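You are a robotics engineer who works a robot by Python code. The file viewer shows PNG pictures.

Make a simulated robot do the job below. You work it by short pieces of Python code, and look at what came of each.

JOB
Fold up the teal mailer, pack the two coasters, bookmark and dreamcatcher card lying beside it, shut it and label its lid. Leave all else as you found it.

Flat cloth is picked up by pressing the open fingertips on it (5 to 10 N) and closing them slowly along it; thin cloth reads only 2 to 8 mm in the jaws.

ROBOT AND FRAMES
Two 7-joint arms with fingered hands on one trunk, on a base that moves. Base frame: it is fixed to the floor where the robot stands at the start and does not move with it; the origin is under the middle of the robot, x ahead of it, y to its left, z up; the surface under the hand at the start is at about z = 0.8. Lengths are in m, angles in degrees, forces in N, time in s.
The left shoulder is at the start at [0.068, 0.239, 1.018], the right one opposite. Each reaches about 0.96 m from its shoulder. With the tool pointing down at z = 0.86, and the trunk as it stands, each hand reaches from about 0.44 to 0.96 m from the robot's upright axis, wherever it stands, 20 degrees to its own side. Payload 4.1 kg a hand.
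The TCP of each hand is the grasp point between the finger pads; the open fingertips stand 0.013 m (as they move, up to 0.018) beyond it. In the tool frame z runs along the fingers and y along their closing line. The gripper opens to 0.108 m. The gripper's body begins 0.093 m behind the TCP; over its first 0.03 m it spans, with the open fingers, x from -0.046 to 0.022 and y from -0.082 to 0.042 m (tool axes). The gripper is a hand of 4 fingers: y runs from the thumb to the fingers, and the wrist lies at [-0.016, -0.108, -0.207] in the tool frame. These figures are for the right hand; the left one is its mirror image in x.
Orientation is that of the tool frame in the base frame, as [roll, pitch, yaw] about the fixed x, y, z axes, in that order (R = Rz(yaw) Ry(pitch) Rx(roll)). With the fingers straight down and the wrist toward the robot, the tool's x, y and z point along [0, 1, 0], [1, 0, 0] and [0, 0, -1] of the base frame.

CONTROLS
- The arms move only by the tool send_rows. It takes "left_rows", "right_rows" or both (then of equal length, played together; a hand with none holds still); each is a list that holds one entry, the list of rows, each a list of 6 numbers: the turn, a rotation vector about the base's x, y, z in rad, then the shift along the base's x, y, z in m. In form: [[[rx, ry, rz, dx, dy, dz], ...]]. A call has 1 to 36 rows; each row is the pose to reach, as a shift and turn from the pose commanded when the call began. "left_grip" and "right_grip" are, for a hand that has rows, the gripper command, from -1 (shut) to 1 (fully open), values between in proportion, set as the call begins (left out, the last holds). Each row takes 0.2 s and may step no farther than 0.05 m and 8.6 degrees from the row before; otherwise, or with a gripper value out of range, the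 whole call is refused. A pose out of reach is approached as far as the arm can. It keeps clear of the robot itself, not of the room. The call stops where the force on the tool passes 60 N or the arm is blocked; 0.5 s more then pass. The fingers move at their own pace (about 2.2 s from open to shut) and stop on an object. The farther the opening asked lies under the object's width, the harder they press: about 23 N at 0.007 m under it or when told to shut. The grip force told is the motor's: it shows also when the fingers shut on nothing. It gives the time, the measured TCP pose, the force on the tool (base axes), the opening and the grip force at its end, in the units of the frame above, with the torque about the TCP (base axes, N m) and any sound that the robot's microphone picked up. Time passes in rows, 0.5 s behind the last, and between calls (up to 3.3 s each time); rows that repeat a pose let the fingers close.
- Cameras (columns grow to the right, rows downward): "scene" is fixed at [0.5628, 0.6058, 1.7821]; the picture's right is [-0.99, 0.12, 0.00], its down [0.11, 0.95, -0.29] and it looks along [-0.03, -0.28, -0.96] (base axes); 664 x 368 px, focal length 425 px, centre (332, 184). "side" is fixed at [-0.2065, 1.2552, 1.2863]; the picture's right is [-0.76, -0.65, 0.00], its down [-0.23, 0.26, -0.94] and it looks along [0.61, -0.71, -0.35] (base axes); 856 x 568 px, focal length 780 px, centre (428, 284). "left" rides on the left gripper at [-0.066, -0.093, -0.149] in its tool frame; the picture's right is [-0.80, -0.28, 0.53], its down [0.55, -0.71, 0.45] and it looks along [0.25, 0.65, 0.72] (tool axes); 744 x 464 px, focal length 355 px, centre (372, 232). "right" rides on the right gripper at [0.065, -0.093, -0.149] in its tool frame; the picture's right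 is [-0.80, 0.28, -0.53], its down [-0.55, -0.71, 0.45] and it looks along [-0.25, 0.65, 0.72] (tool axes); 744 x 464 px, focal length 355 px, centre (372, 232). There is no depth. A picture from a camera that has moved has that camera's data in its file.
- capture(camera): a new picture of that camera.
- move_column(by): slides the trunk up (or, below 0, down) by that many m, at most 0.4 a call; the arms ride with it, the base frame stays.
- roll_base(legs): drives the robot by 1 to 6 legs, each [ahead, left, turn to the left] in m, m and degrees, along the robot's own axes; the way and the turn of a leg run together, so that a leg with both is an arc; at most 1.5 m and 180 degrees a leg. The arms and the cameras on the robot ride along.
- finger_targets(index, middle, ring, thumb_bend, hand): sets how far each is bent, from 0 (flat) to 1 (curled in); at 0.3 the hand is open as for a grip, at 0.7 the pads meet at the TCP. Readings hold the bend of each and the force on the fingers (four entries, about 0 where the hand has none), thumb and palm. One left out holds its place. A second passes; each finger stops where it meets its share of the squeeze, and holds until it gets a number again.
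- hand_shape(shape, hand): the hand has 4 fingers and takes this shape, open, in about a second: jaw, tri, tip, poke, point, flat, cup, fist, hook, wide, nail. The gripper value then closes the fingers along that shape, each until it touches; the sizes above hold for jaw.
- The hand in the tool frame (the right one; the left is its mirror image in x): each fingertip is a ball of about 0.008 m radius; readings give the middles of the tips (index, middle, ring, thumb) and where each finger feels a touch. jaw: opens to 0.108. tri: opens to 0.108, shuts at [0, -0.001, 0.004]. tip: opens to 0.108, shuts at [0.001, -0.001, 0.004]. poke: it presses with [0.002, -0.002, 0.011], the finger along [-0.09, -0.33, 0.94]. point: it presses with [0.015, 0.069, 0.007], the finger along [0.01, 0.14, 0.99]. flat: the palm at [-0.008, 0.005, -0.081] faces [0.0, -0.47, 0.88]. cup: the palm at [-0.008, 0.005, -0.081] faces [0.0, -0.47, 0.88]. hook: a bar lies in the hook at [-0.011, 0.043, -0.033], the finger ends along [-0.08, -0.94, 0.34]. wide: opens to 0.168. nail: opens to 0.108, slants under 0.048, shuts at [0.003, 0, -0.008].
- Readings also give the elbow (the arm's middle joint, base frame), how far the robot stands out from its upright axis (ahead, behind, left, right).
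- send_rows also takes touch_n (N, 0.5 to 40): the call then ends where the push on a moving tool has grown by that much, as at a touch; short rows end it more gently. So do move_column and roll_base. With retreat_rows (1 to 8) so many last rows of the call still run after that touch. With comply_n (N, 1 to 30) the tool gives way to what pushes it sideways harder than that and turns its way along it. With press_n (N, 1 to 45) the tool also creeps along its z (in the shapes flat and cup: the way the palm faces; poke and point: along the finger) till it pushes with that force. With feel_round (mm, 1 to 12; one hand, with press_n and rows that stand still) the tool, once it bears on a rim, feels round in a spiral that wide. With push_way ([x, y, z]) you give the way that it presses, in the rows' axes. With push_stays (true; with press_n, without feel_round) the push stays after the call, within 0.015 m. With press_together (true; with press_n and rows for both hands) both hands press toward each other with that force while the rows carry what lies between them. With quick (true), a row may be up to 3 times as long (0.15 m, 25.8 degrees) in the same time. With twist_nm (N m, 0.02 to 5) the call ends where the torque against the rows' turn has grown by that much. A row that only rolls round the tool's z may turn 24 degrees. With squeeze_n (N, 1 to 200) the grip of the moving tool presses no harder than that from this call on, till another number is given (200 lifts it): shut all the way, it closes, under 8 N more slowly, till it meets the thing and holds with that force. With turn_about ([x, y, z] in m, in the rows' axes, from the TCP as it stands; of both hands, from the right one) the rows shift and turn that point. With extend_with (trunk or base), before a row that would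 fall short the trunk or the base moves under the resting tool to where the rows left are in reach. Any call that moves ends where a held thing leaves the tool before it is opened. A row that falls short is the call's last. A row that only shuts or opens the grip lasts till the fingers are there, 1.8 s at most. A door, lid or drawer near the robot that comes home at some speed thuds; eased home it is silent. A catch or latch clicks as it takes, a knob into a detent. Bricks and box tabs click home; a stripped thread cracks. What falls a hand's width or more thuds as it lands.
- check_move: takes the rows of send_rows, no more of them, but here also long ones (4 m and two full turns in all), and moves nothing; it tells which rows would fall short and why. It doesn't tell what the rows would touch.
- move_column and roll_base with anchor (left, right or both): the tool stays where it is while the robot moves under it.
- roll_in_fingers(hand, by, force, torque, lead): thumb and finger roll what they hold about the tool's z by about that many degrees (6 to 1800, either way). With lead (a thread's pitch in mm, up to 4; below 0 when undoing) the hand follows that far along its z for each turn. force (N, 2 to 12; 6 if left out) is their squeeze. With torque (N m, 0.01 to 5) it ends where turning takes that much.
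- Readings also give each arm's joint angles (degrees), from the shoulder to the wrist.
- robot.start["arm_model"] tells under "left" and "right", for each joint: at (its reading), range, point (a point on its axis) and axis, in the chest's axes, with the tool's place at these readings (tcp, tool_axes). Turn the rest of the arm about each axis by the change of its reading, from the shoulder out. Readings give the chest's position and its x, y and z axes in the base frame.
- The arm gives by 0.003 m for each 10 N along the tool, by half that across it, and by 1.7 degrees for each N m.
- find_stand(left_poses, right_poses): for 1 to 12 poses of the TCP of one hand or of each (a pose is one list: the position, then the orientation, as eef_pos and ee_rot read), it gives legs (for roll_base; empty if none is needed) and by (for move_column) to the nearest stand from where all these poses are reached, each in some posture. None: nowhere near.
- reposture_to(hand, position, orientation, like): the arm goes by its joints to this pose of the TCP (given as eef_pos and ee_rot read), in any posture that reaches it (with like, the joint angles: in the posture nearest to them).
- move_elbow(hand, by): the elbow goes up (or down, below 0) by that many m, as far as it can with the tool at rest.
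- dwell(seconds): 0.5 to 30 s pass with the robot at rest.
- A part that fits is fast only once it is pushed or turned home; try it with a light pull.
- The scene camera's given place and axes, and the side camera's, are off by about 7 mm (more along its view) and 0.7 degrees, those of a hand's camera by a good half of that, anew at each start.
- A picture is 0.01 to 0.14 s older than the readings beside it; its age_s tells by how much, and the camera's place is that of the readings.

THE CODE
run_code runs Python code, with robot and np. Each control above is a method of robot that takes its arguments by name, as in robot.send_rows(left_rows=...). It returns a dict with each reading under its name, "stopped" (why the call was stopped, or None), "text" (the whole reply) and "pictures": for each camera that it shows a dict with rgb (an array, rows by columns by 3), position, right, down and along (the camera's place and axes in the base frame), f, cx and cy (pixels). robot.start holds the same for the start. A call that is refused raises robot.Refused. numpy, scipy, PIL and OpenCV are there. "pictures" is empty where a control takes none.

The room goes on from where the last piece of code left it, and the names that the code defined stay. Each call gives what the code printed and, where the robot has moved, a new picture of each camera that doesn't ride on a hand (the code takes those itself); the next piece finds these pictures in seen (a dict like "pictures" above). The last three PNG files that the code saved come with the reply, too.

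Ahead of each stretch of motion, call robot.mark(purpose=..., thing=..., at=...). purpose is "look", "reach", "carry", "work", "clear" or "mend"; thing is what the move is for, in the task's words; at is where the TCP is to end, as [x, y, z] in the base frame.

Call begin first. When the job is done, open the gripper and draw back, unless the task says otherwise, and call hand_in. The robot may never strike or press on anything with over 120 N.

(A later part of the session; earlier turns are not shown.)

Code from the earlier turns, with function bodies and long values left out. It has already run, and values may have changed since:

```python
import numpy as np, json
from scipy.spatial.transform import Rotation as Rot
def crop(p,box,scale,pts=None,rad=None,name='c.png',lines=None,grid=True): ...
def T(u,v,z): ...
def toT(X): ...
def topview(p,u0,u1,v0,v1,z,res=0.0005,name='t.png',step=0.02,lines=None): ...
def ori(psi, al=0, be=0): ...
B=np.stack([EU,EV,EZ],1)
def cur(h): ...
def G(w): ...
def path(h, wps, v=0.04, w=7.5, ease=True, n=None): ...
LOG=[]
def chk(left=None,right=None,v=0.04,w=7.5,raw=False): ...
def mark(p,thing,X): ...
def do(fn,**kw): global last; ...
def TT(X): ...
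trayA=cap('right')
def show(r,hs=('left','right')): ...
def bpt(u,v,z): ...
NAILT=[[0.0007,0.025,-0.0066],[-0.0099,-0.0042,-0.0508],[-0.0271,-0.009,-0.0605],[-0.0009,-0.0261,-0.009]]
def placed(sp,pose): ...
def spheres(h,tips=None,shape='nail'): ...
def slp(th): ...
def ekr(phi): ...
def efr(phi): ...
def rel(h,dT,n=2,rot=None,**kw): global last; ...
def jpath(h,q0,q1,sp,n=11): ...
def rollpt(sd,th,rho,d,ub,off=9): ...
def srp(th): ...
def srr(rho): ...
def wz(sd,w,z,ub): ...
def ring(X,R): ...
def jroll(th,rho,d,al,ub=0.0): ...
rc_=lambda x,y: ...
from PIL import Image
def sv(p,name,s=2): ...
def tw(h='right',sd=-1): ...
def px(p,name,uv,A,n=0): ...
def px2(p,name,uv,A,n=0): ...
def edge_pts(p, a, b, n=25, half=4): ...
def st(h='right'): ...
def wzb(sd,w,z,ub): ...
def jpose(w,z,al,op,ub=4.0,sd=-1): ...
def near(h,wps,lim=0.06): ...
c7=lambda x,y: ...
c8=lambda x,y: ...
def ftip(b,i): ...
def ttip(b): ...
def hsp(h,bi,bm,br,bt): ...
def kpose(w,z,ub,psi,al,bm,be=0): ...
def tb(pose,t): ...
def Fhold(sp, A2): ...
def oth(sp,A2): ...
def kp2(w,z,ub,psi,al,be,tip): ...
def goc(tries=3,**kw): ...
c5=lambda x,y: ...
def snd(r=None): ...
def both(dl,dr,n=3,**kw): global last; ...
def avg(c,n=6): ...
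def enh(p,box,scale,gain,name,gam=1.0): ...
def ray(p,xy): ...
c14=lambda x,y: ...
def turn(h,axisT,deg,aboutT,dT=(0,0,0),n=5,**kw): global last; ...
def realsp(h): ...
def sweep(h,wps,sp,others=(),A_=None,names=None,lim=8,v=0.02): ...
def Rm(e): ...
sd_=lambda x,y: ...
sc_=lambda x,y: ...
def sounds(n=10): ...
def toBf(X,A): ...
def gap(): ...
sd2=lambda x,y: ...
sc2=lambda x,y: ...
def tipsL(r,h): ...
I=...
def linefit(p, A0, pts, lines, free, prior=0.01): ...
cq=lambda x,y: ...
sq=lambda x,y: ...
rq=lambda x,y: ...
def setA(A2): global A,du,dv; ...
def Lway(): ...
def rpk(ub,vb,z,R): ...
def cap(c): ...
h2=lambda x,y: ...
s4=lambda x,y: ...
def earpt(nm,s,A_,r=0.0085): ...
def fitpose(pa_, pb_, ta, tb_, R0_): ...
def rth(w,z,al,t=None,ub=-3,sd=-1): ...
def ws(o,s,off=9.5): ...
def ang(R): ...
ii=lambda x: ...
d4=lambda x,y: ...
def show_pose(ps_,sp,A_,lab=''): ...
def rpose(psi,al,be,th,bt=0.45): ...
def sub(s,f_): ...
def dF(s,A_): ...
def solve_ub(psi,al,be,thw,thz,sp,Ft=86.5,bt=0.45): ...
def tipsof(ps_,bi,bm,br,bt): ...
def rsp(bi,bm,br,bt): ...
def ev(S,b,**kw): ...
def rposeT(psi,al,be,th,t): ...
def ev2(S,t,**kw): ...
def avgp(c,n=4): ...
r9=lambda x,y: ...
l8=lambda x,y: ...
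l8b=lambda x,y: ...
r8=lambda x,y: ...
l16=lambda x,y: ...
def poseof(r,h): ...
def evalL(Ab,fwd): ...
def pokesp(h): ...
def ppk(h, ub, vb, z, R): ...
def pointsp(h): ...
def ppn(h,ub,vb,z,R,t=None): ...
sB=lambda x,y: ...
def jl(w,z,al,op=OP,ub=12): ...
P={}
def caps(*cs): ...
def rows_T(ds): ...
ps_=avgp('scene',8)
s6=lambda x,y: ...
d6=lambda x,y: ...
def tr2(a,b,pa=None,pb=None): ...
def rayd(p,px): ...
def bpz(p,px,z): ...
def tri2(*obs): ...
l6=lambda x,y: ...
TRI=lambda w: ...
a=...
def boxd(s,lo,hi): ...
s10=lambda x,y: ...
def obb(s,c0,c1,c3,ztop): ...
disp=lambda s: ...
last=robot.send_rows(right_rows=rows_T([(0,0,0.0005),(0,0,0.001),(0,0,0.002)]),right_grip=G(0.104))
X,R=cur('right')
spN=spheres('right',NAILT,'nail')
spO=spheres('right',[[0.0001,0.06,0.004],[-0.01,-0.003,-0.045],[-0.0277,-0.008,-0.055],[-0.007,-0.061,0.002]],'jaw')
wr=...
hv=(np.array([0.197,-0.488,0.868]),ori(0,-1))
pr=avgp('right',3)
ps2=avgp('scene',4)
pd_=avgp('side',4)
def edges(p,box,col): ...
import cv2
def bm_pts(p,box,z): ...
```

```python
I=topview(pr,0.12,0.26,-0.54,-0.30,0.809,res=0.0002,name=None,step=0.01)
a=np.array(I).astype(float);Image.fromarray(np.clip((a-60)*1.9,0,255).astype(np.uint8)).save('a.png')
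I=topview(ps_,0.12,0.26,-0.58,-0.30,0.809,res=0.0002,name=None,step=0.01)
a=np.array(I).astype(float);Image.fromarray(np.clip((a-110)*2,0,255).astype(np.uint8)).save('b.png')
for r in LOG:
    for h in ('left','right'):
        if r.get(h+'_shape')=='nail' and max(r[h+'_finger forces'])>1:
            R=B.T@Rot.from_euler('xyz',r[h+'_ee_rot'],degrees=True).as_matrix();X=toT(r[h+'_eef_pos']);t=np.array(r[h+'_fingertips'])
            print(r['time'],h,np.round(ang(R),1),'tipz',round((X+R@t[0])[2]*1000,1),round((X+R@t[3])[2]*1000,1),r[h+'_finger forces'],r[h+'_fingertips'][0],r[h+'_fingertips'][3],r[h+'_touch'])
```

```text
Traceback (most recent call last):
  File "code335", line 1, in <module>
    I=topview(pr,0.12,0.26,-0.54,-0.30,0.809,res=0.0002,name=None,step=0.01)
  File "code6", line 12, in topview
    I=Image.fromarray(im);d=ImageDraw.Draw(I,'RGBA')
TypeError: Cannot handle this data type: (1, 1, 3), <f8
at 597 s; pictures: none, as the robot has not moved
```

```python
u8=lambda p:dict(p,rgb=np.clip(p['rgb'],0,255).astype(np.uint8))
I=topview(u8(pr),0.12,0.26,-0.54,-0.30,0.809,res=0.0002,name=None,step=0.01)
a=np.array(I).astype(float);Image.fromarray(np.clip((a-50)*1.9,0,255).astype(np.uint8)).save('a.png')
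I=topview(u8(ps_),0.12,0.26,-0.58,-0.30,0.809,res=0.0002,name=None,step=0.01)
a=np.array(I).astype(float);Image.fromarray(np.clip((a-100)*1.8,0,255).astype(np.uint8)).save('b.png')
for r in LOG:
    for h in ('left','right'):
        if r.get(h+'_shape')=='nail' and max(r[h+'_finger forces'])>1:
            R=B.T@Rot.from_euler('xyz',r[h+'_ee_rot'],degrees=True).as_matrix();X=toT(r[h+'_eef_pos']);t=np.array(r[h+'_fingertips'])
            print(r['time'],h,np.round(ang(R),1),'tipz',round((X+R@t[0])[2]*1000,1),round((X+R@t[3])[2]*1000,1),r[h+'_finger forces'],r[h+'_fingertips'][0],r[h+'_fingertips'][3],r.get(h+'_touch'))
```

```text
23.2 right [0 8 0] tipz 814.0 809.3 [0.0, 0.0, 0.0, 0.0, 7.0, 0.1] [0.0007, 0.025, -0.0066] [-0.0007, -0.0281, -0.0091] [None, None, None, [0.0004, -0.0224, 0.0006]]
45.2 left [-75  -1   1] tipz 808.2 809.7 [7.7, 0.0, 0.0, 0.0, 3.5, 0.1] [-0.0016, 0.071, -0.0008] [0.0065, -0.0679, -0.0007] [[-0.0016, 0.0713, 0.0034], None, None, [0.0076, -0.0685, 0.0057]]
48.7 left [-63  -1   0] tipz 812.0 813.5 [5.7, 0.0, 0.0, 0.1, 0.0, 0.0] [-0.0009, 0.0255, -0.0081] [0.0013, -0.0275, -0.009] [[-0.0049, 0.0234, 0.0011], None, None, None]
49.8 left [-63   0   0] tipz 811.0 812.1 [12.8, 0.0, 0.0, 0.1, 0.3, 0.0] [-0.0009, 0.0255, -0.0081] [0.0013, -0.0275, -0.009] [[-0.0048, 0.0215, 0.0011], None, None, [-0.0037, -0.023, 0.0014]]
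53.9 left [-63   0   0] tipz 811.4 812.3 [12.0, 0.1, 0.1, 0.0, 0.0, 0.1] [-0.0015, 0.0258, -0.0081] [0.0004, -0.0259, -0.0088] [[-0.0044, 0.0244, 0.0015], None, None, None]
55.7 left [-65   1   0] tipz 813.2 812.7 [0.6, 0.1, 0.0, 0.0, 2.4, 0.0] [-0.0015, 0.0258, -0.0081] [0.0004, -0.0259, -0.0088] [[-0.0044, 0.0242, 0.0013], None, None, [-0.0034, -0.0224, -0.0004]]
57.1 left [-65   1   0] tipz 813.1 812.6 [3.5, 0.0, 0.1, 0.0, 9.9, 0.1] [-0.0015, 0.0258, -0.0081] [0.0004, -0.0259, -0.0088] [[-0.0053, 0.023, 0.0017], None, None, [-0.0042, -0.0233, 0.0001]]
61.0 left [-65   1   0] tipz 823.5 822.0 [6.9, 0.1, 0.0, 0.0, 5.9, 0.1] [-0.0012, 0.025, -0.0081] [0.0024, -0.0311, -0.008] [[-0.005, 0.0219, -0.0002], None, None, [-0.0028, -0.0288, 0.0013]]
61.0 right [11 17  0] tipz 867.1 854.2 [0.0, 0.1, 0.1, 0.0, 8.7, 0.1] [0.0007, 0.025, -0.0066] [-0.0004, -0.0279, -0.0091] [None, None, None, [0.0007, -0.0248, -0.0136]]
64.5 left [-52   2 -10] tipz 815.1 815.6 [0.0, 0.0, 0.1, 0.0, 2.8, 0.1] [-0.0009, 0.0261, -0.0068] [0.0004, -0.0268, -0.0093] [None, None, None, [0.0067, -0.0219, 0.0002]]
64.5 right [33 20  0] tipz 830.4 814.6 [0.1, 0.0, 0.0, 0.1, 1.2, 0.0] [0.0007, 0.025, -0.0066] [-0.0014, -0.0266, -0.0089] [None, None, None, [-0.0015, -0.0229, -0.0149]]
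66.2 left [-51   2  -9] tipz 811.0 810.8 [3.9, 0.0, 0.2, 0.1, 25.5, 0.0] [0.0, 0.0253, -0.0084] [0.0011, -0.0275, -0.0101] [[0.0039, 0.0215, -0.0004], None, None, [0.0064, -0.0207, -0.0024]]
66.2 right [33 21  0] tipz 829.6 814.2 [0.1, 0.1, 0.0, 0.0, 3.5, 0.0] [0.0007, 0.025, -0.0066] [-0.0018, -0.0254, -0.0091] [None, None, None, [-0.0012, -0.0217, -0.0137]]
67.9 left [-51   2  -9] tipz 811.1 810.8 [2.1, 0.0, 0.1, 0.0, 25.2, 0.1] [-0.0014, 0.027, -0.0069] [0.0004, -0.0244, -0.0084] [[0.0055, 0.0225, 0.0004], None, None, [0.0065, -0.0204, -0.0004]]
67.9 right [33 23  0] tipz 863.9 846.4 [0.0, 0.1, 0.1, 0.0, 4.8, 0.0] [0.0007, 0.025, -0.0066] [-0.0006, -0.0249, -0.0091] [None, None, None, [0.0003, -0.0192, -0.0092]]
69.6 left [-51   2  -9] tipz 811.0 812.2 [3.3, 0.0, 0.0, 0.0, 23.5, 0.0] [-0.0013, 0.0251, -0.0072] [0.0012, -0.0261, -0.0104] [[0.0037, 0.0219, 0.0005], None, None, [0.0059, -0.0202, -0.0025]]
69.6 right [33 30  0] tipz 880.7 857.3 [0.0, 0.1, 0.0, 0.0, 4.0, 0.0] [0.0007, 0.025, -0.0066] [-0.0012, -0.0264, -0.0089] [None, None, None, [0.0036, -0.023, 0.0]]
70.9 left [-51   2  -9] tipz 811.1 812.1 [5.2, 0.0, 0.1, 0.1, 21.1, 0.1] [-0.0013, 0.0251, -0.0072] [0.0012, -0.0261, -0.0104] [[0.0044, 0.0217, -0.0008], None, None, [0.0051, -0.0205, -0.0016]]
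70.9 right [33 29  0] tipz 876.3 853.7 [0.0, 0.0, 0.0, 0.1, 1.9, 0.0] [0.0007, 0.025, -0.0066] [-0.0012, -0.0264, -0.0089] [None, None, None, [-0.0042, -0.0205, -0.0015]]
72.9 left [-51   2  -9] tipz 811.1 811.8 [8.0, 0.1, 0.1, 0.1, 18.7, 0.0] [-0.0013, 0.0251, -0.0072] [0.0012, -0.0261, -0.0104] [[0.0043, 0.0218, 0.0002], None, None, [0.006, -0.0196, -0.0017]]
74.4 left [-52   0 -12] tipz 811.0 811.4 [10.3, 0.0, 0.1, 0.0, 11.2, 0.1] [-0.0001, 0.0251, -0.0091] [-0.0003, -0.0251, -0.0095] [[0.0046, 0.0205, -0.0011], None, None, [0.0061, -0.019, -0.002]]
75.9 left [-52   0 -12] tipz 811.6 812.7 [15.3, 0.0, 0.1, 0.1, 8.5, 0.0] [-0.0004, 0.0239, -0.0083] [0.0017, -0.0264, -0.0101] [[0.0034, 0.0202, -0.0005], None, None, [0.006, -0.02, -0.0018]]
78.2 left [-52   1 -12] tipz 811.0 811.5 [17.1, 0.0, 0.0, 0.0, 6.8, 0.0] [-0.0008, 0.0262, -0.0073] [0.0012, -0.0266, -0.0088] [[0.0042, 0.0217, -0.0005], None, None, [0.0064, -0.0207, -0.0011]]
78.2 right [34 36  0] tipz 871.0 845.1 [0.1, 0.0, 0.0, 0.1, 9.2, 0.0] [0.0007, 0.025, -0.0066] [-0.0004, -0.0241, -0.0099] [None, None, None, [0.0056, -0.0196, -0.0012]]
81.3 left [-52   0 -12] tipz 810.8 811.4 [14.9, 0.0, 0.1, 0.0, 8.7, 0.0] [-0.0008, 0.0262, -0.0073] [0.0012, -0.0266, -0.0088] [[0.004, 0.0231, 0.0], None, None, [0.0059, -0.0214, -0.001]]
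81.3 right [33 36  0] tipz 874.9 847.3 [0.1, 0.0, 0.1, 0.0, 9.5, 0.0] [0.0007, 0.025, -0.0066] [-0.0009, -0.026, -0.0091] [None, None, None, [0.0042, -0.0216, 0.0007]]
82.9 left [-52   0 -12] tipz 810.6 811.4 [15.7, 0.0, 0.0, 0.0, 9.6, 0.1] [-0.0008, 0.0262, -0.0073] [0.0012, -0.0266, -0.0088] [[0.0046, 0.022, 0.0004], None, None, [0.0065, -0.0208, -0.001]]
82.9 right [33 29  0] tipz 872.1 848.5 [0.0, 0.0, 0.0, 0.1, 1.3, 0.1] [0.0007, 0.025, -0.0066] [-0.0012, -0.0269, -0.0084] [None, None, None, [-0.002, -0.022, 0.0003]]
84.0 left [-52   0 -12] tipz 810.6 811.4 [15.9, 0.0, 0.0, 0.1, 9.7, 0.1] [-0.0008, 0.0262, -0.0073] [0.0012, -0.0266, -0.0088] [[0.0044, 0.0219, -0.0001], None, None, [0.0055, -0.0213, -0.0012]]
at 597 s; pictures: a.png, b.png
```

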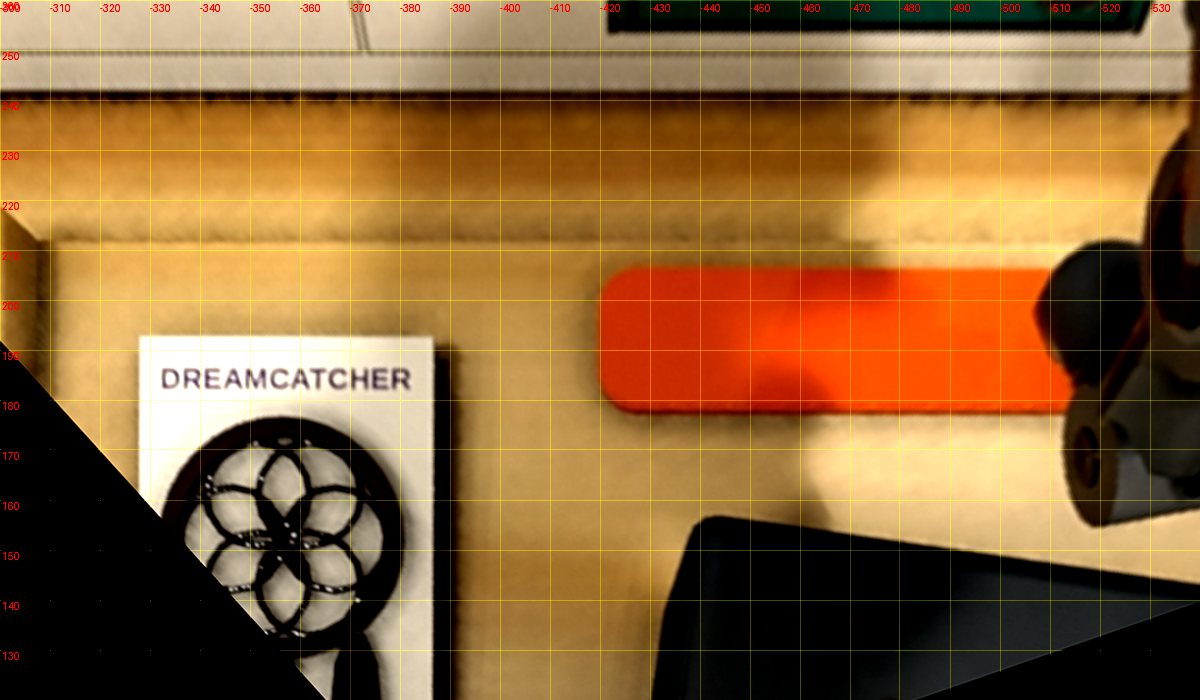

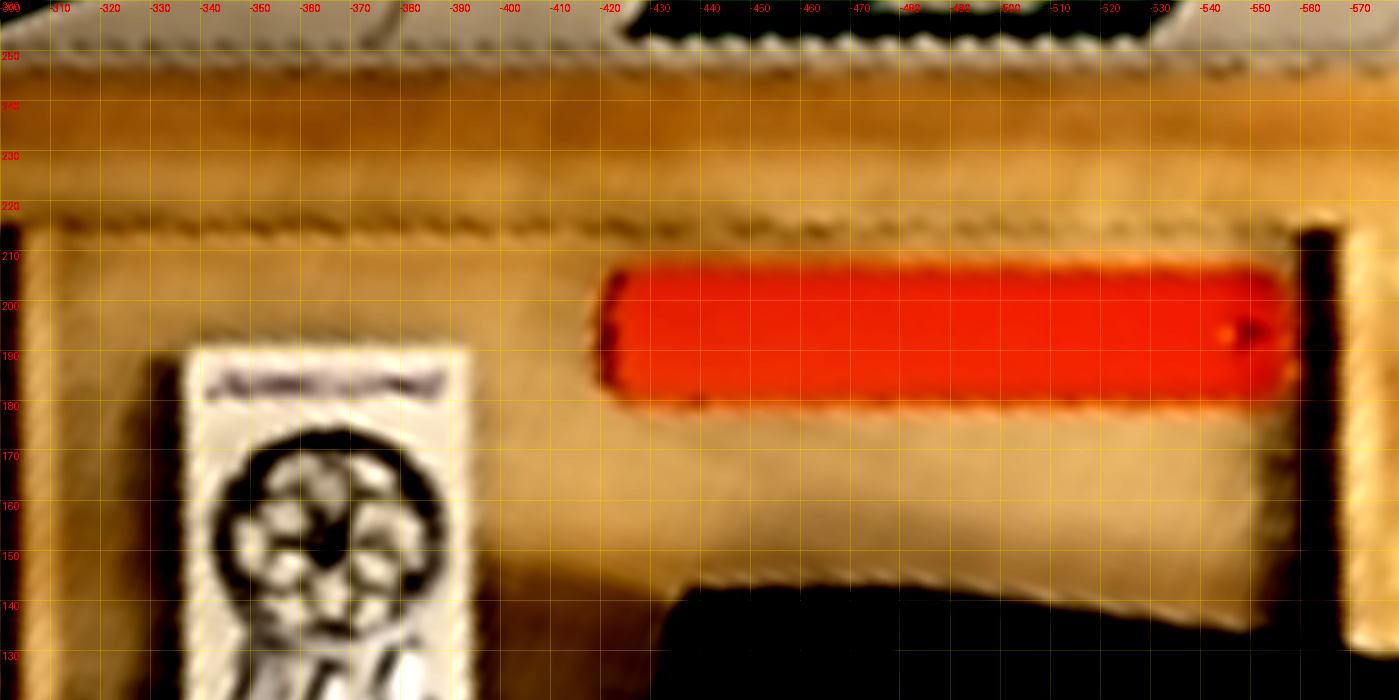

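```python
Rb=ori(0,0.8)
pb=(np.array([0.192,-0.4895,0.821]),Rb)
goc(right=[(np.array([0.1945,-0.489,0.845]),ori(0,0)),pb],v=0.018,right_grip=G(0.029))
X,R=cur('right');t=np.array(last['right_fingertips']);print(t,(X+R@t[0])*1000,(X+R@t[3])*1000)
pr=avgp('right',3)
def ln(u0,v0,u1,v1,z): return [T(u0,v0,z),T(u1,v1,z)]
crop(u8(pr),(230,170,480,420),5,[TT(X+R@t[0]),TT(X+R@t[3])],0.0075,'a.png',[ln(0.2057,-0.42,0.2057,-0.56,0.811),ln(0.178,-0.42,0.178,-0.56,0.811),ln(0.212,-0.32,0.212,-0.56,0.808)])
enh(avgp('side',4),(420,190,500,260),12,0.9,'b.png')
```

```text
t 598.5 stopped: None
  left T [-28.  164.4 955.6] rot [177.0, 0.0, 22.7] F [-0.9 -0.  -0.4] w 0.0443 ff [0.0, 0.0, 0.1, 0.0, 0.0, 0.0] q [106.3, 57.3, -144.5, 109.1, 27.2, 21.1, 49.1]
  right T [ 191.6 -489.6  820.2] rot [179.1, 0.0, 107.0] F [-0.7  0.3 -0.5] w 0.0297 ff [0.0, 0.1, 0.0, 0.0, 0.0, 0.0] q [42.4, 45.4, -37.6, 56.8, 52.7, -44.5, 12.8]
[[ 0.0021  0.0222 -0.0088]
 [-0.0091 -0.0041 -0.0512]
 [-0.0265 -0.0076 -0.0596]
 [-0.0001 -0.0228 -0.0087]] [ 213.62885342 -487.44550165  829.34761681] [ 168.64166787 -489.7589801   828.54079987]
at 599 s; pictures: scene, side, a.png, b.png
```

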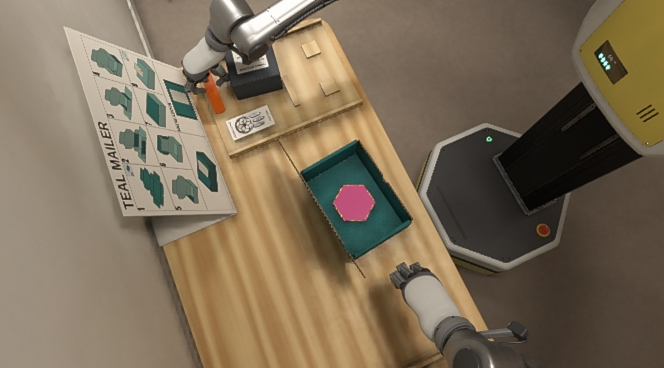

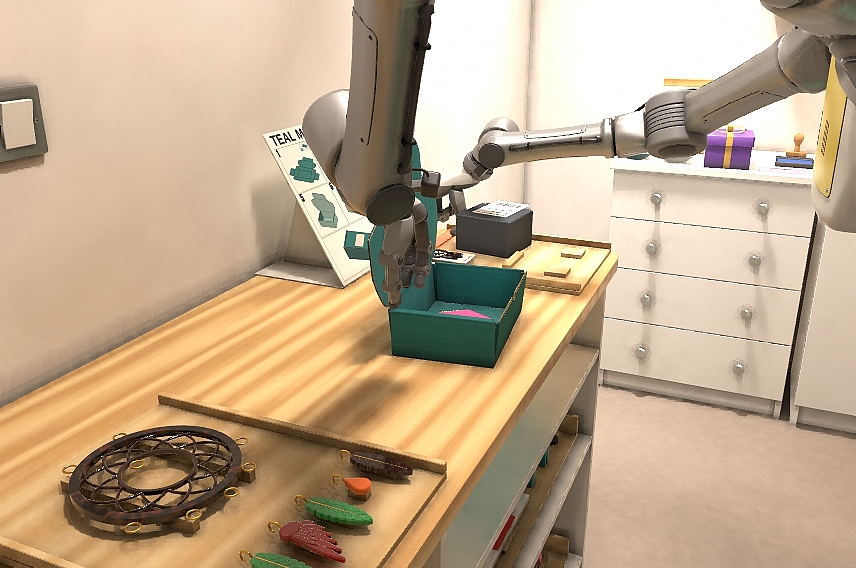

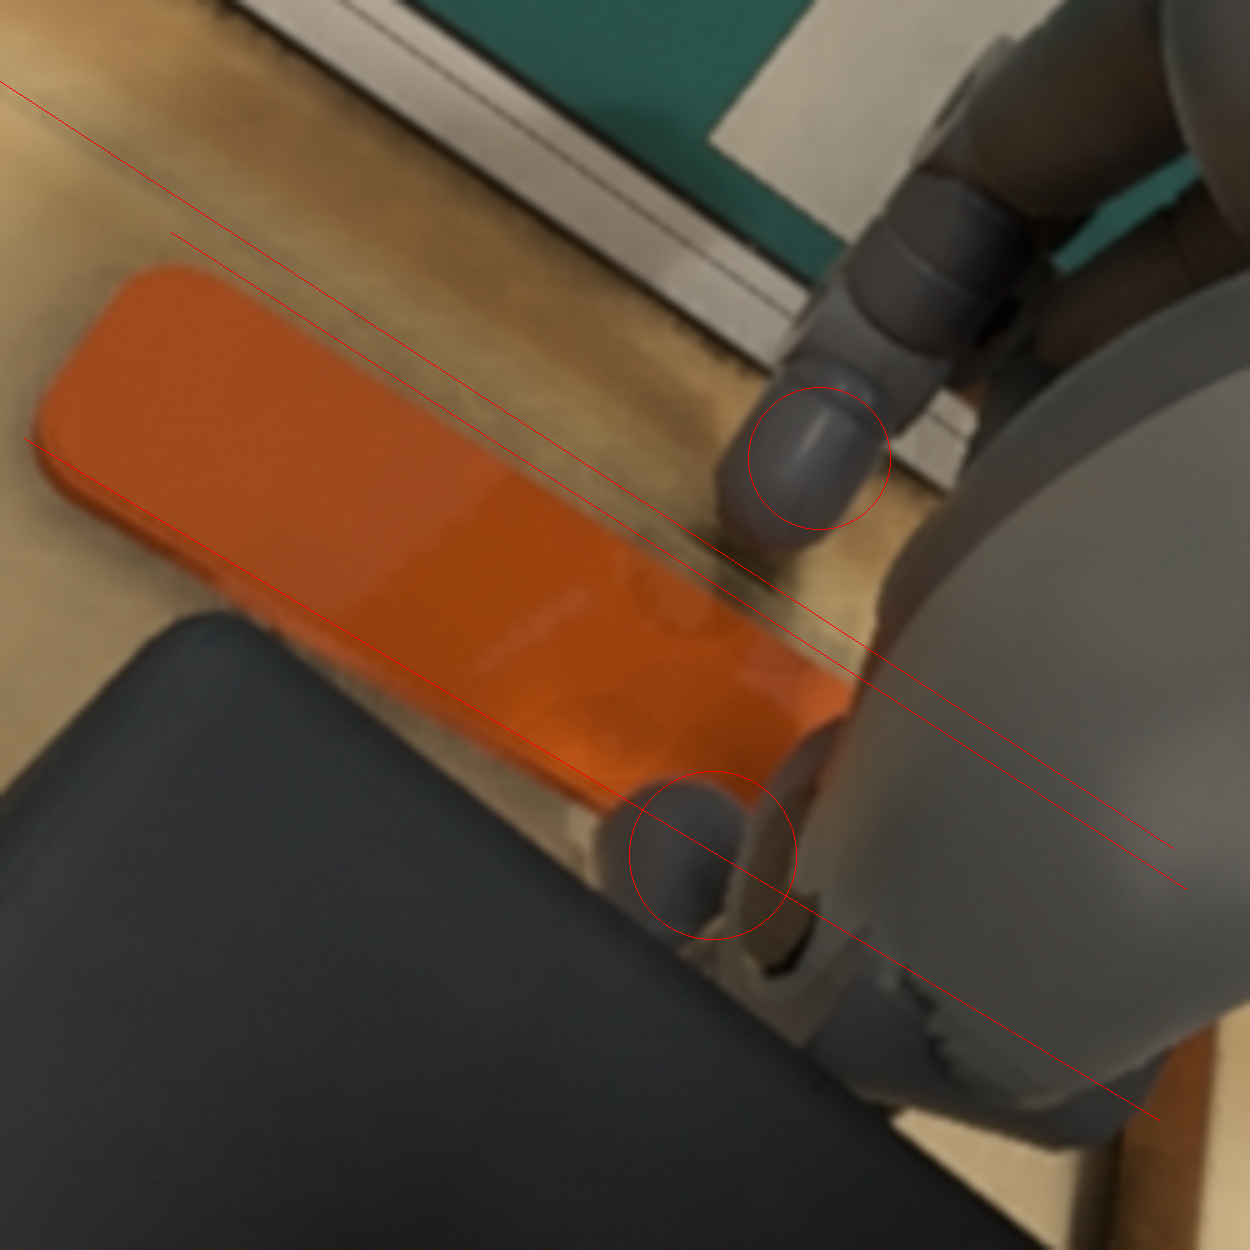

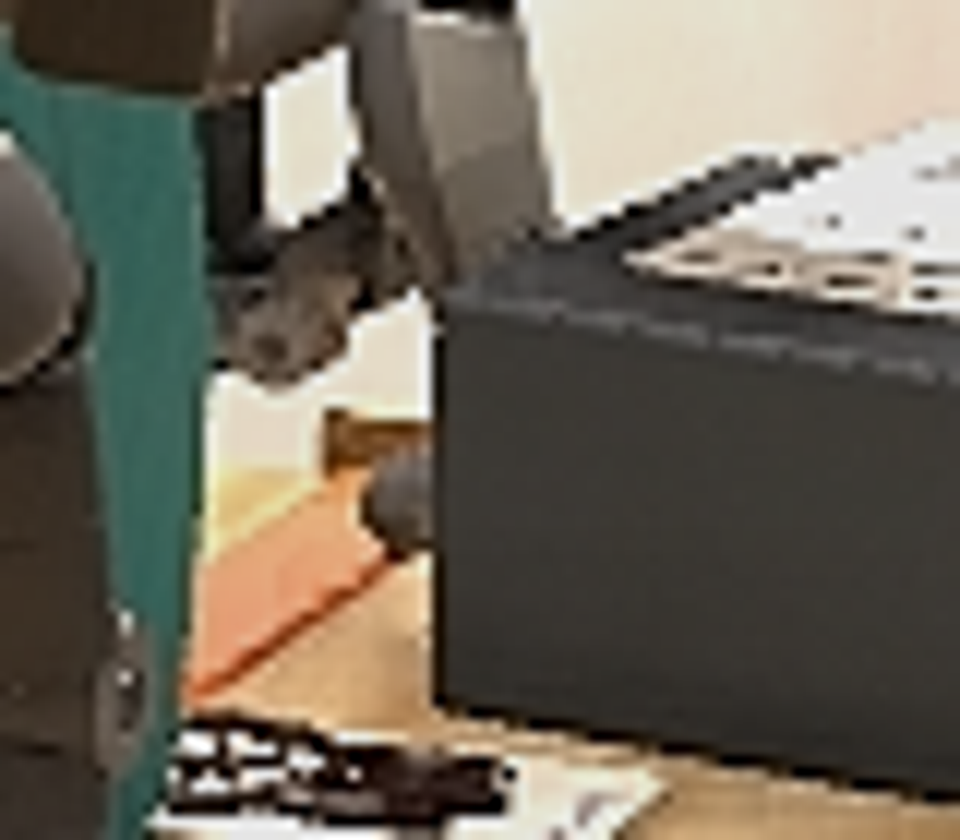

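```python
rel('right',(-0.0005,0,-0.016),n=5,touch_n=2.0)
X,R=cur('right');t=np.array(last['right_fingertips']);print(t,(X+R@t[0])*1000,(X+R@t[3])*1000)
pr=avgp('right',3)
crop(u8(pr),(230,170,480,420),5,[TT(X+R@t[0]),TT(X+R@t[3])],0.0075,'a.png',[ln(0.2057,-0.42,0.2057,-0.56,0.811),ln(0.178,-0.42,0.178,-0.56,0.811),ln(0.212,-0.32,0.212,-0.56,0.808)])
```

```text
t 600.1 stopped: stopped in row 5 (right hand): the force on the tool changed by as much as was asked; the commanded pose now lies on the row's line, as far along as the tool got
  left T [-28.  164.4 955.5] rot [177.0, 0.0, 22.7] F [-0.7  0.4  0.1] w 0.0443 ff [0.1, 0.0, 0.0, 0.0, 0.0, 0.0] q [106.3, 57.3, -144.5, 109.0, 27.2, 21.1, 49.1]
  right T [ 191.2 -489.8  810.8] rot [179.1, 0.0, 107.0] F [-0.5  0.5  0.3] w 0.0298 ff [0.2, 0.0, 0.0, 0.1, 0.0, 0.0] q [42.4, 44.5, -37.7, 55.1, 52.9, -43.3, 11.8]
     touch T [[210.1, -484.9, 810.5], None, None, None]
[[ 0.0021  0.0222 -0.0088]
 [-0.0091 -0.0041 -0.0512]
 [-0.0265 -0.0076 -0.0596]
 [-0.0001 -0.0228 -0.0087]] [ 213.25475406 -487.64562579  819.94761681] [ 168.26756851 -489.95910424  819.14079987]
at 600 s; pictures: scene, side, a.png
```

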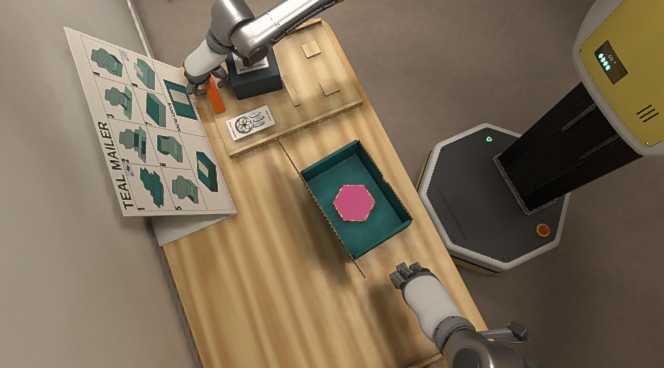

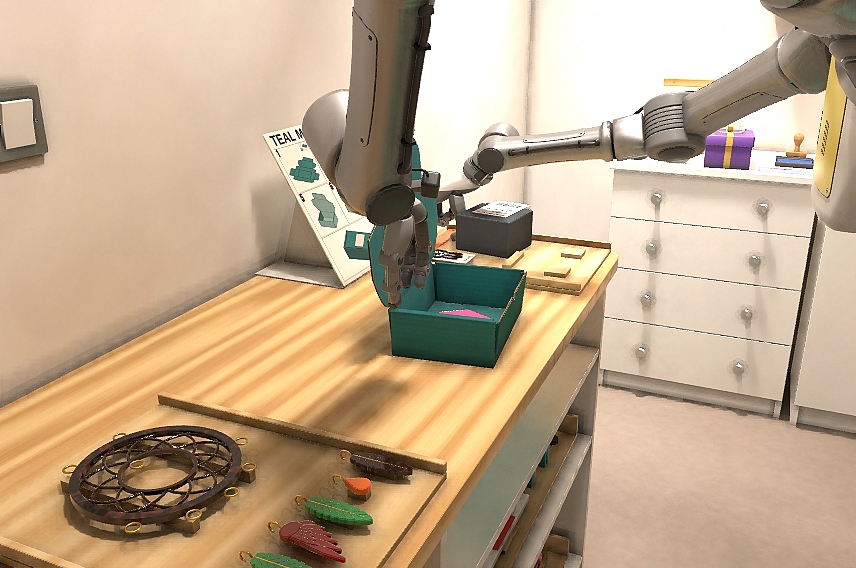

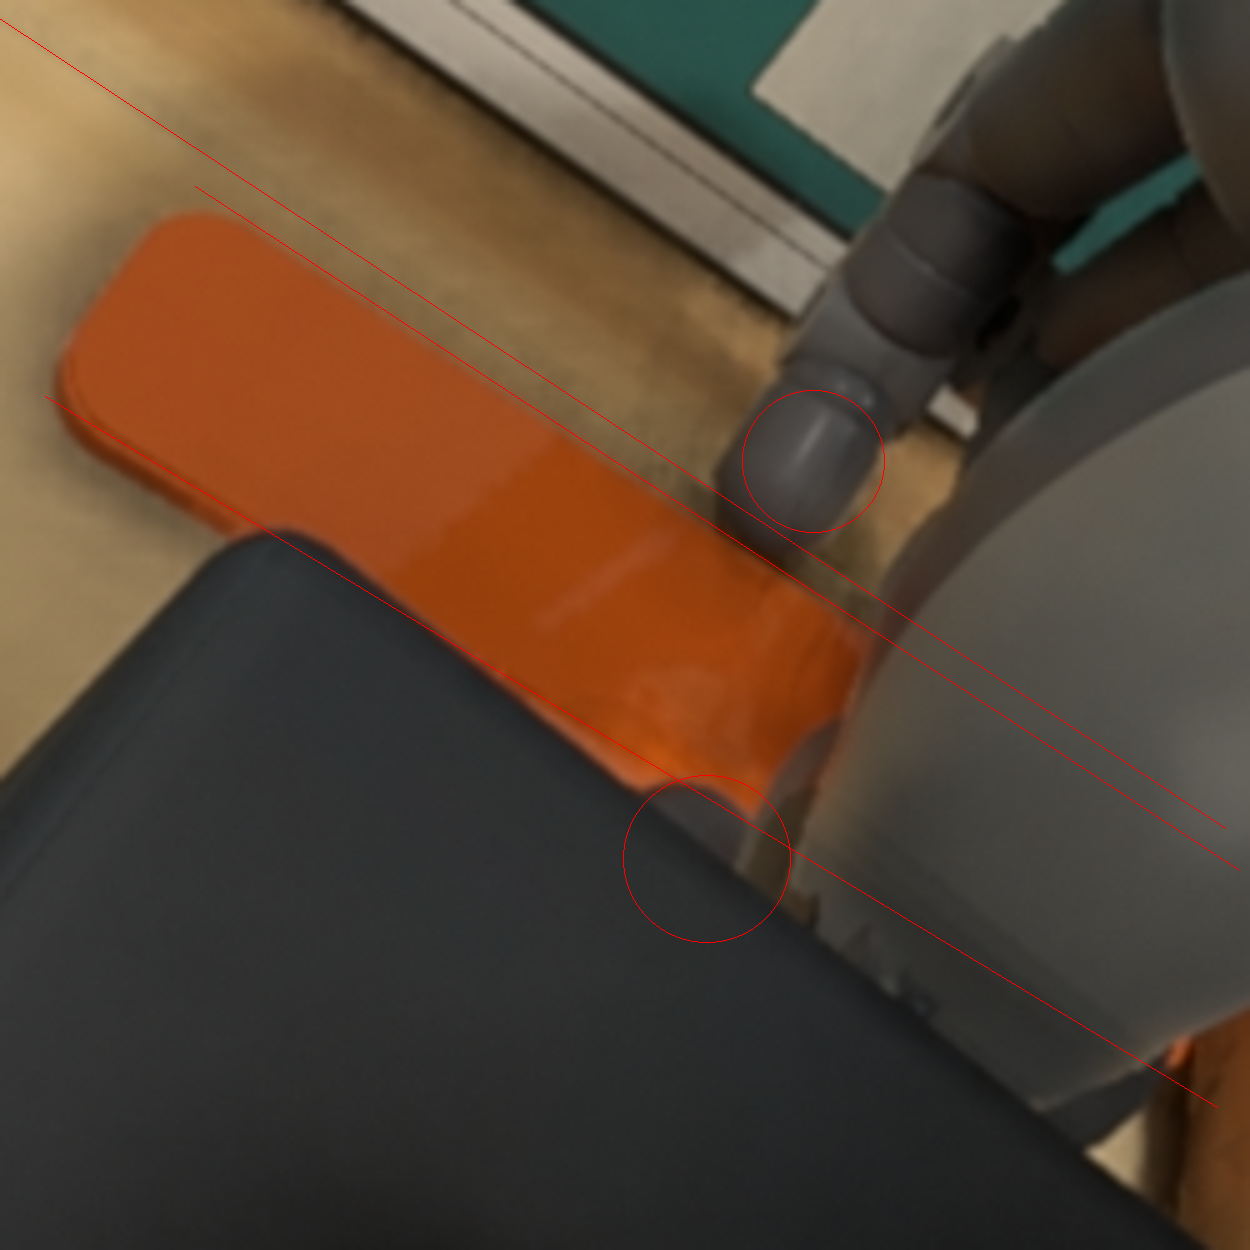

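```python
last=robot.send_rows(right_rows=[[[0]*6]*2],press_n=3);LOG.append(last);show(last)
last=robot.send_rows(right_rows=[[[0]*6]*5],right_grip=-1,squeeze_n=5,press_n=3);LOG.append(last);show(last)
X,R=cur('right');t=np.array(last['right_fingertips']);print(t,(X+R@t[0])*1000,(X+R@t[3])*1000,last['right_gripper_force'])
pr=avgp('right',3)
crop(u8(pr),(230,170,480,420),5,[TT(X+R@t[0]),TT(X+R@t[3])],0.0075,'a.png',[ln(0.2057,-0.42,0.2057,-0.56,0.811),ln(0.178,-0.42,0.178,-0.56,0.811),ln(0.212,-0.32,0.212,-0.56,0.808)])
```

```text
t 600.9 stopped: None
  left T [-28.2 164.5 955.7] rot [176.8, 0.1, 22.7] F [ 0.3 -0.8 -0.6] w 0.0443 ff [0.0, 0.1, 0.1, 0.0, 0.1, 0.1] q [106.3, 57.3, -144.5, 109.0, 27.3, 21.1, 49.1]
  right T [ 191.5 -490.   810.5] rot [179.0, 0.0, 107.0] F [ 0.5 -0.8  3.1] w 0.0298 ff [2.8, 0.1, 0.0, 0.1, 0.2, 0.0] q [42.5, 44.4, -37.7, 54.7, 53.0, -43.1, 11.6]
     touch T [[210.7, -485.1, 809.4], None, None, None]
t 602.5 stopped: None
  left T [-28.2 164.6 955.7] rot [176.8, 0.1, 22.7] F [-0.3 -0.1 -0.1] w 0.0443 ff [0.1, 0.0, 0.1, 0.0, 0.1, 0.0] q [106.3, 57.3, -144.5, 109.0, 27.3, 21.2, 49.1]
  right T [ 191.4 -489.2  809.4] rot [179.1, -0.1, 106.9] F [-0.2 -0.2  2.9] w 0.023 ff [4.7, 0.1, 0.1, 0.0, 3.9, 0.0] q [42.6, 44.4, -37.7, 54.6, 53.1, -43.1, 11.5]
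     touch T [[206.3, -487.1, 813.4], None, None, [177.1, -489.5, 813.2]]
[[ 0.0019  0.0195 -0.0077]
 [-0.0092 -0.0025 -0.0614]
 [-0.0264 -0.0062 -0.0685]
 [-0.0004 -0.0189 -0.0084]] [ 210.75023618 -487.32595539  817.40864669] [ 172.34577712 -489.65596062  817.50138494] 5.3
at 603 s; pictures: scene, side, a.png
```

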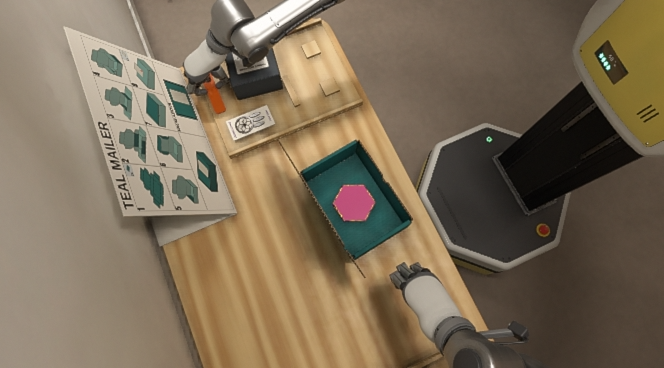

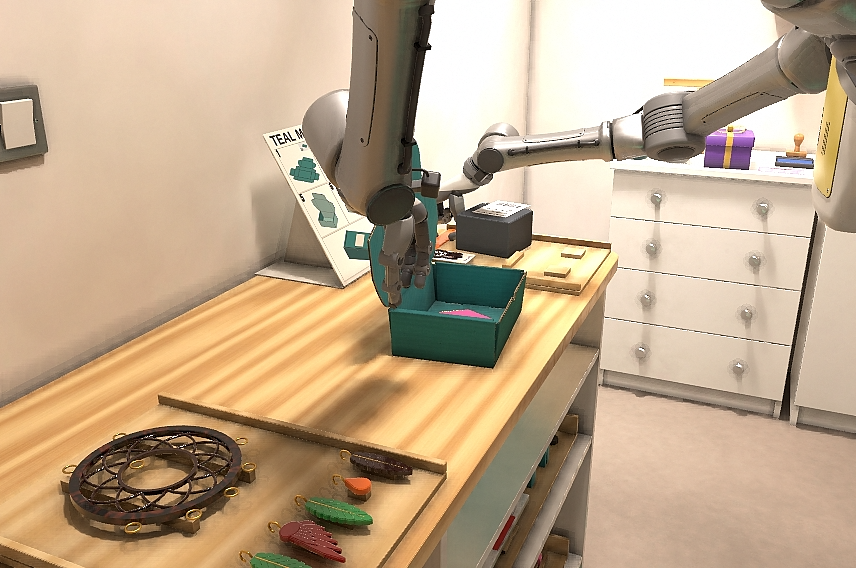

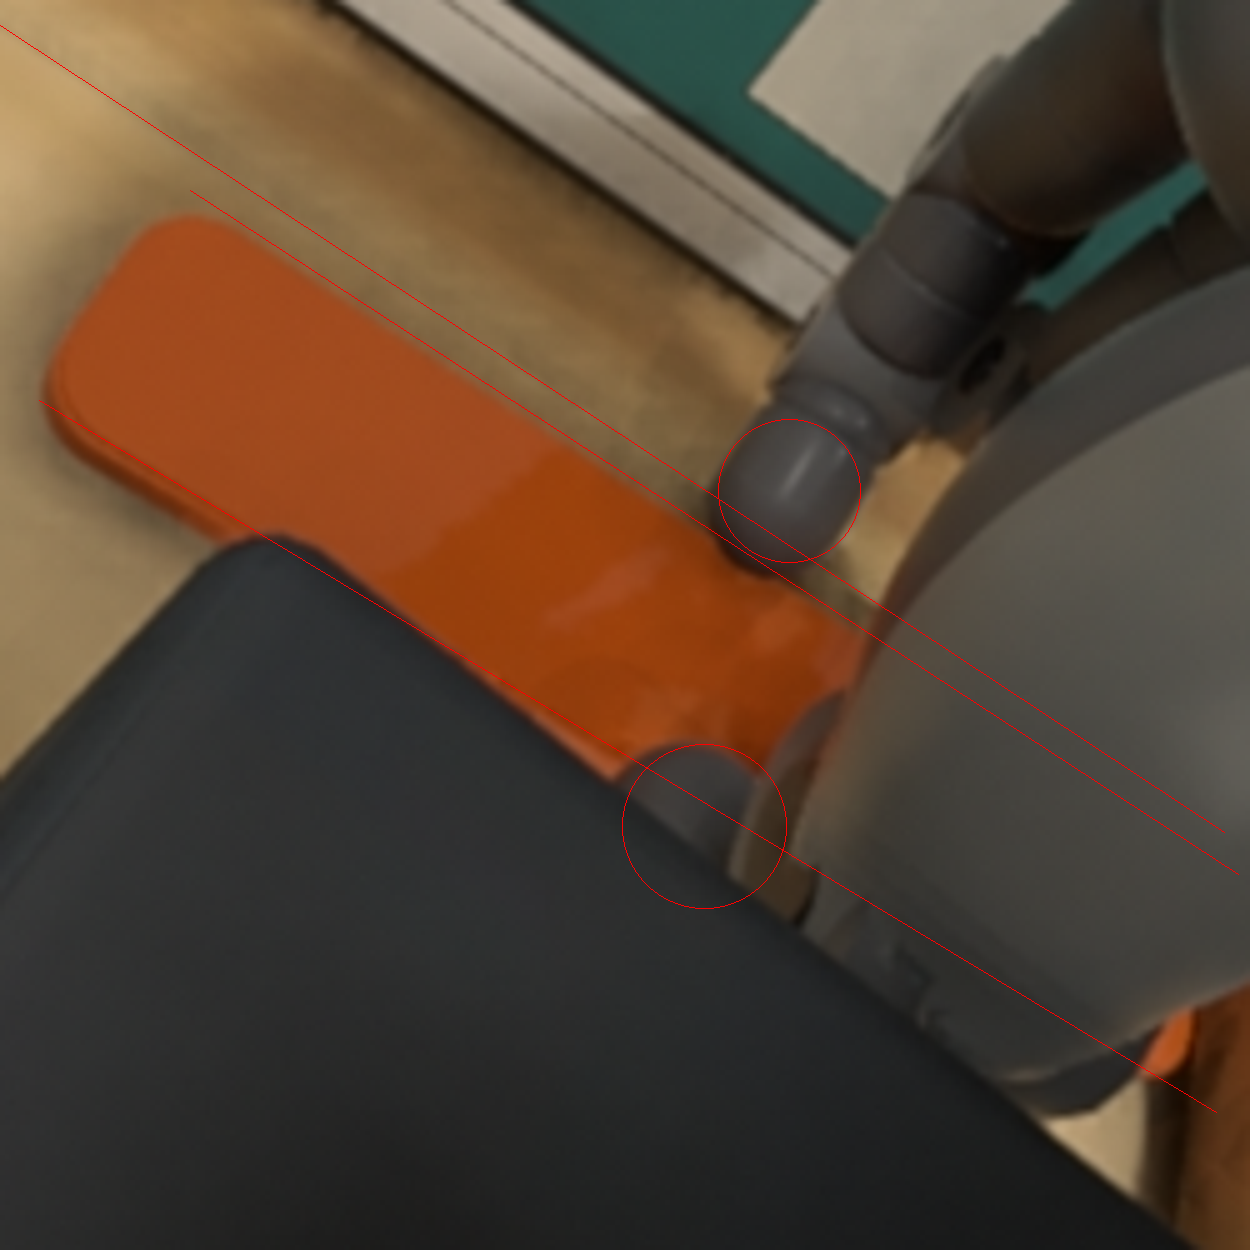

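```python
mark('carry','bookmark',bpt(0,0,0.82))
last=robot.send_rows(right_rows=rows_T([(0,0,0.004),(0,0,0.011),(0.001,0,0.019),(0.002,0,0.027)]));LOG.append(last);show(last)
X,R=cur('right');t=np.array(last['right_fingertips']);print(t,last['right_gripper_force'])
caps('right');sv(P['right'],'a.png')
enh(avgp('side',3),(420,190,500,260),12,0.9,'b.png')
```

```text
t 603.7 stopped: None
  left T [-27.9 164.4 955.6] rot [176.9, 0.0, 22.7] F [ 0.9  0.2 -0.2] w 0.0443 ff [0.0, 0.0, 0.0, 0.0, 0.1, 0.0] q [106.3, 57.3, -144.5, 109.0, 27.2, 21.1, 49.1]
  right T [ 194.  -489.7  834.7] rot [179.1, -0.1, 106.9] F [ 0.1 -0.1 -0.5] w 0.0203 ff [3.6, 0.1, 0.1, 0.0, 3.7, 0.0] q [42.9, 46.3, -36.9, 58.2, 52.8, -46.1, 13.1]
     touch T [[209.2, -492.6, 836.3], None, None, [180.7, -494.1, 835.7]]
[[ 0.0015  0.0182 -0.0083]
 [-0.0087 -0.0034 -0.0625]
 [-0.0267 -0.0049 -0.069 ]
 [-0.0002 -0.0182 -0.0087]] 5.5
at 604 s; pictures: scene, side, a.png, b.png
```

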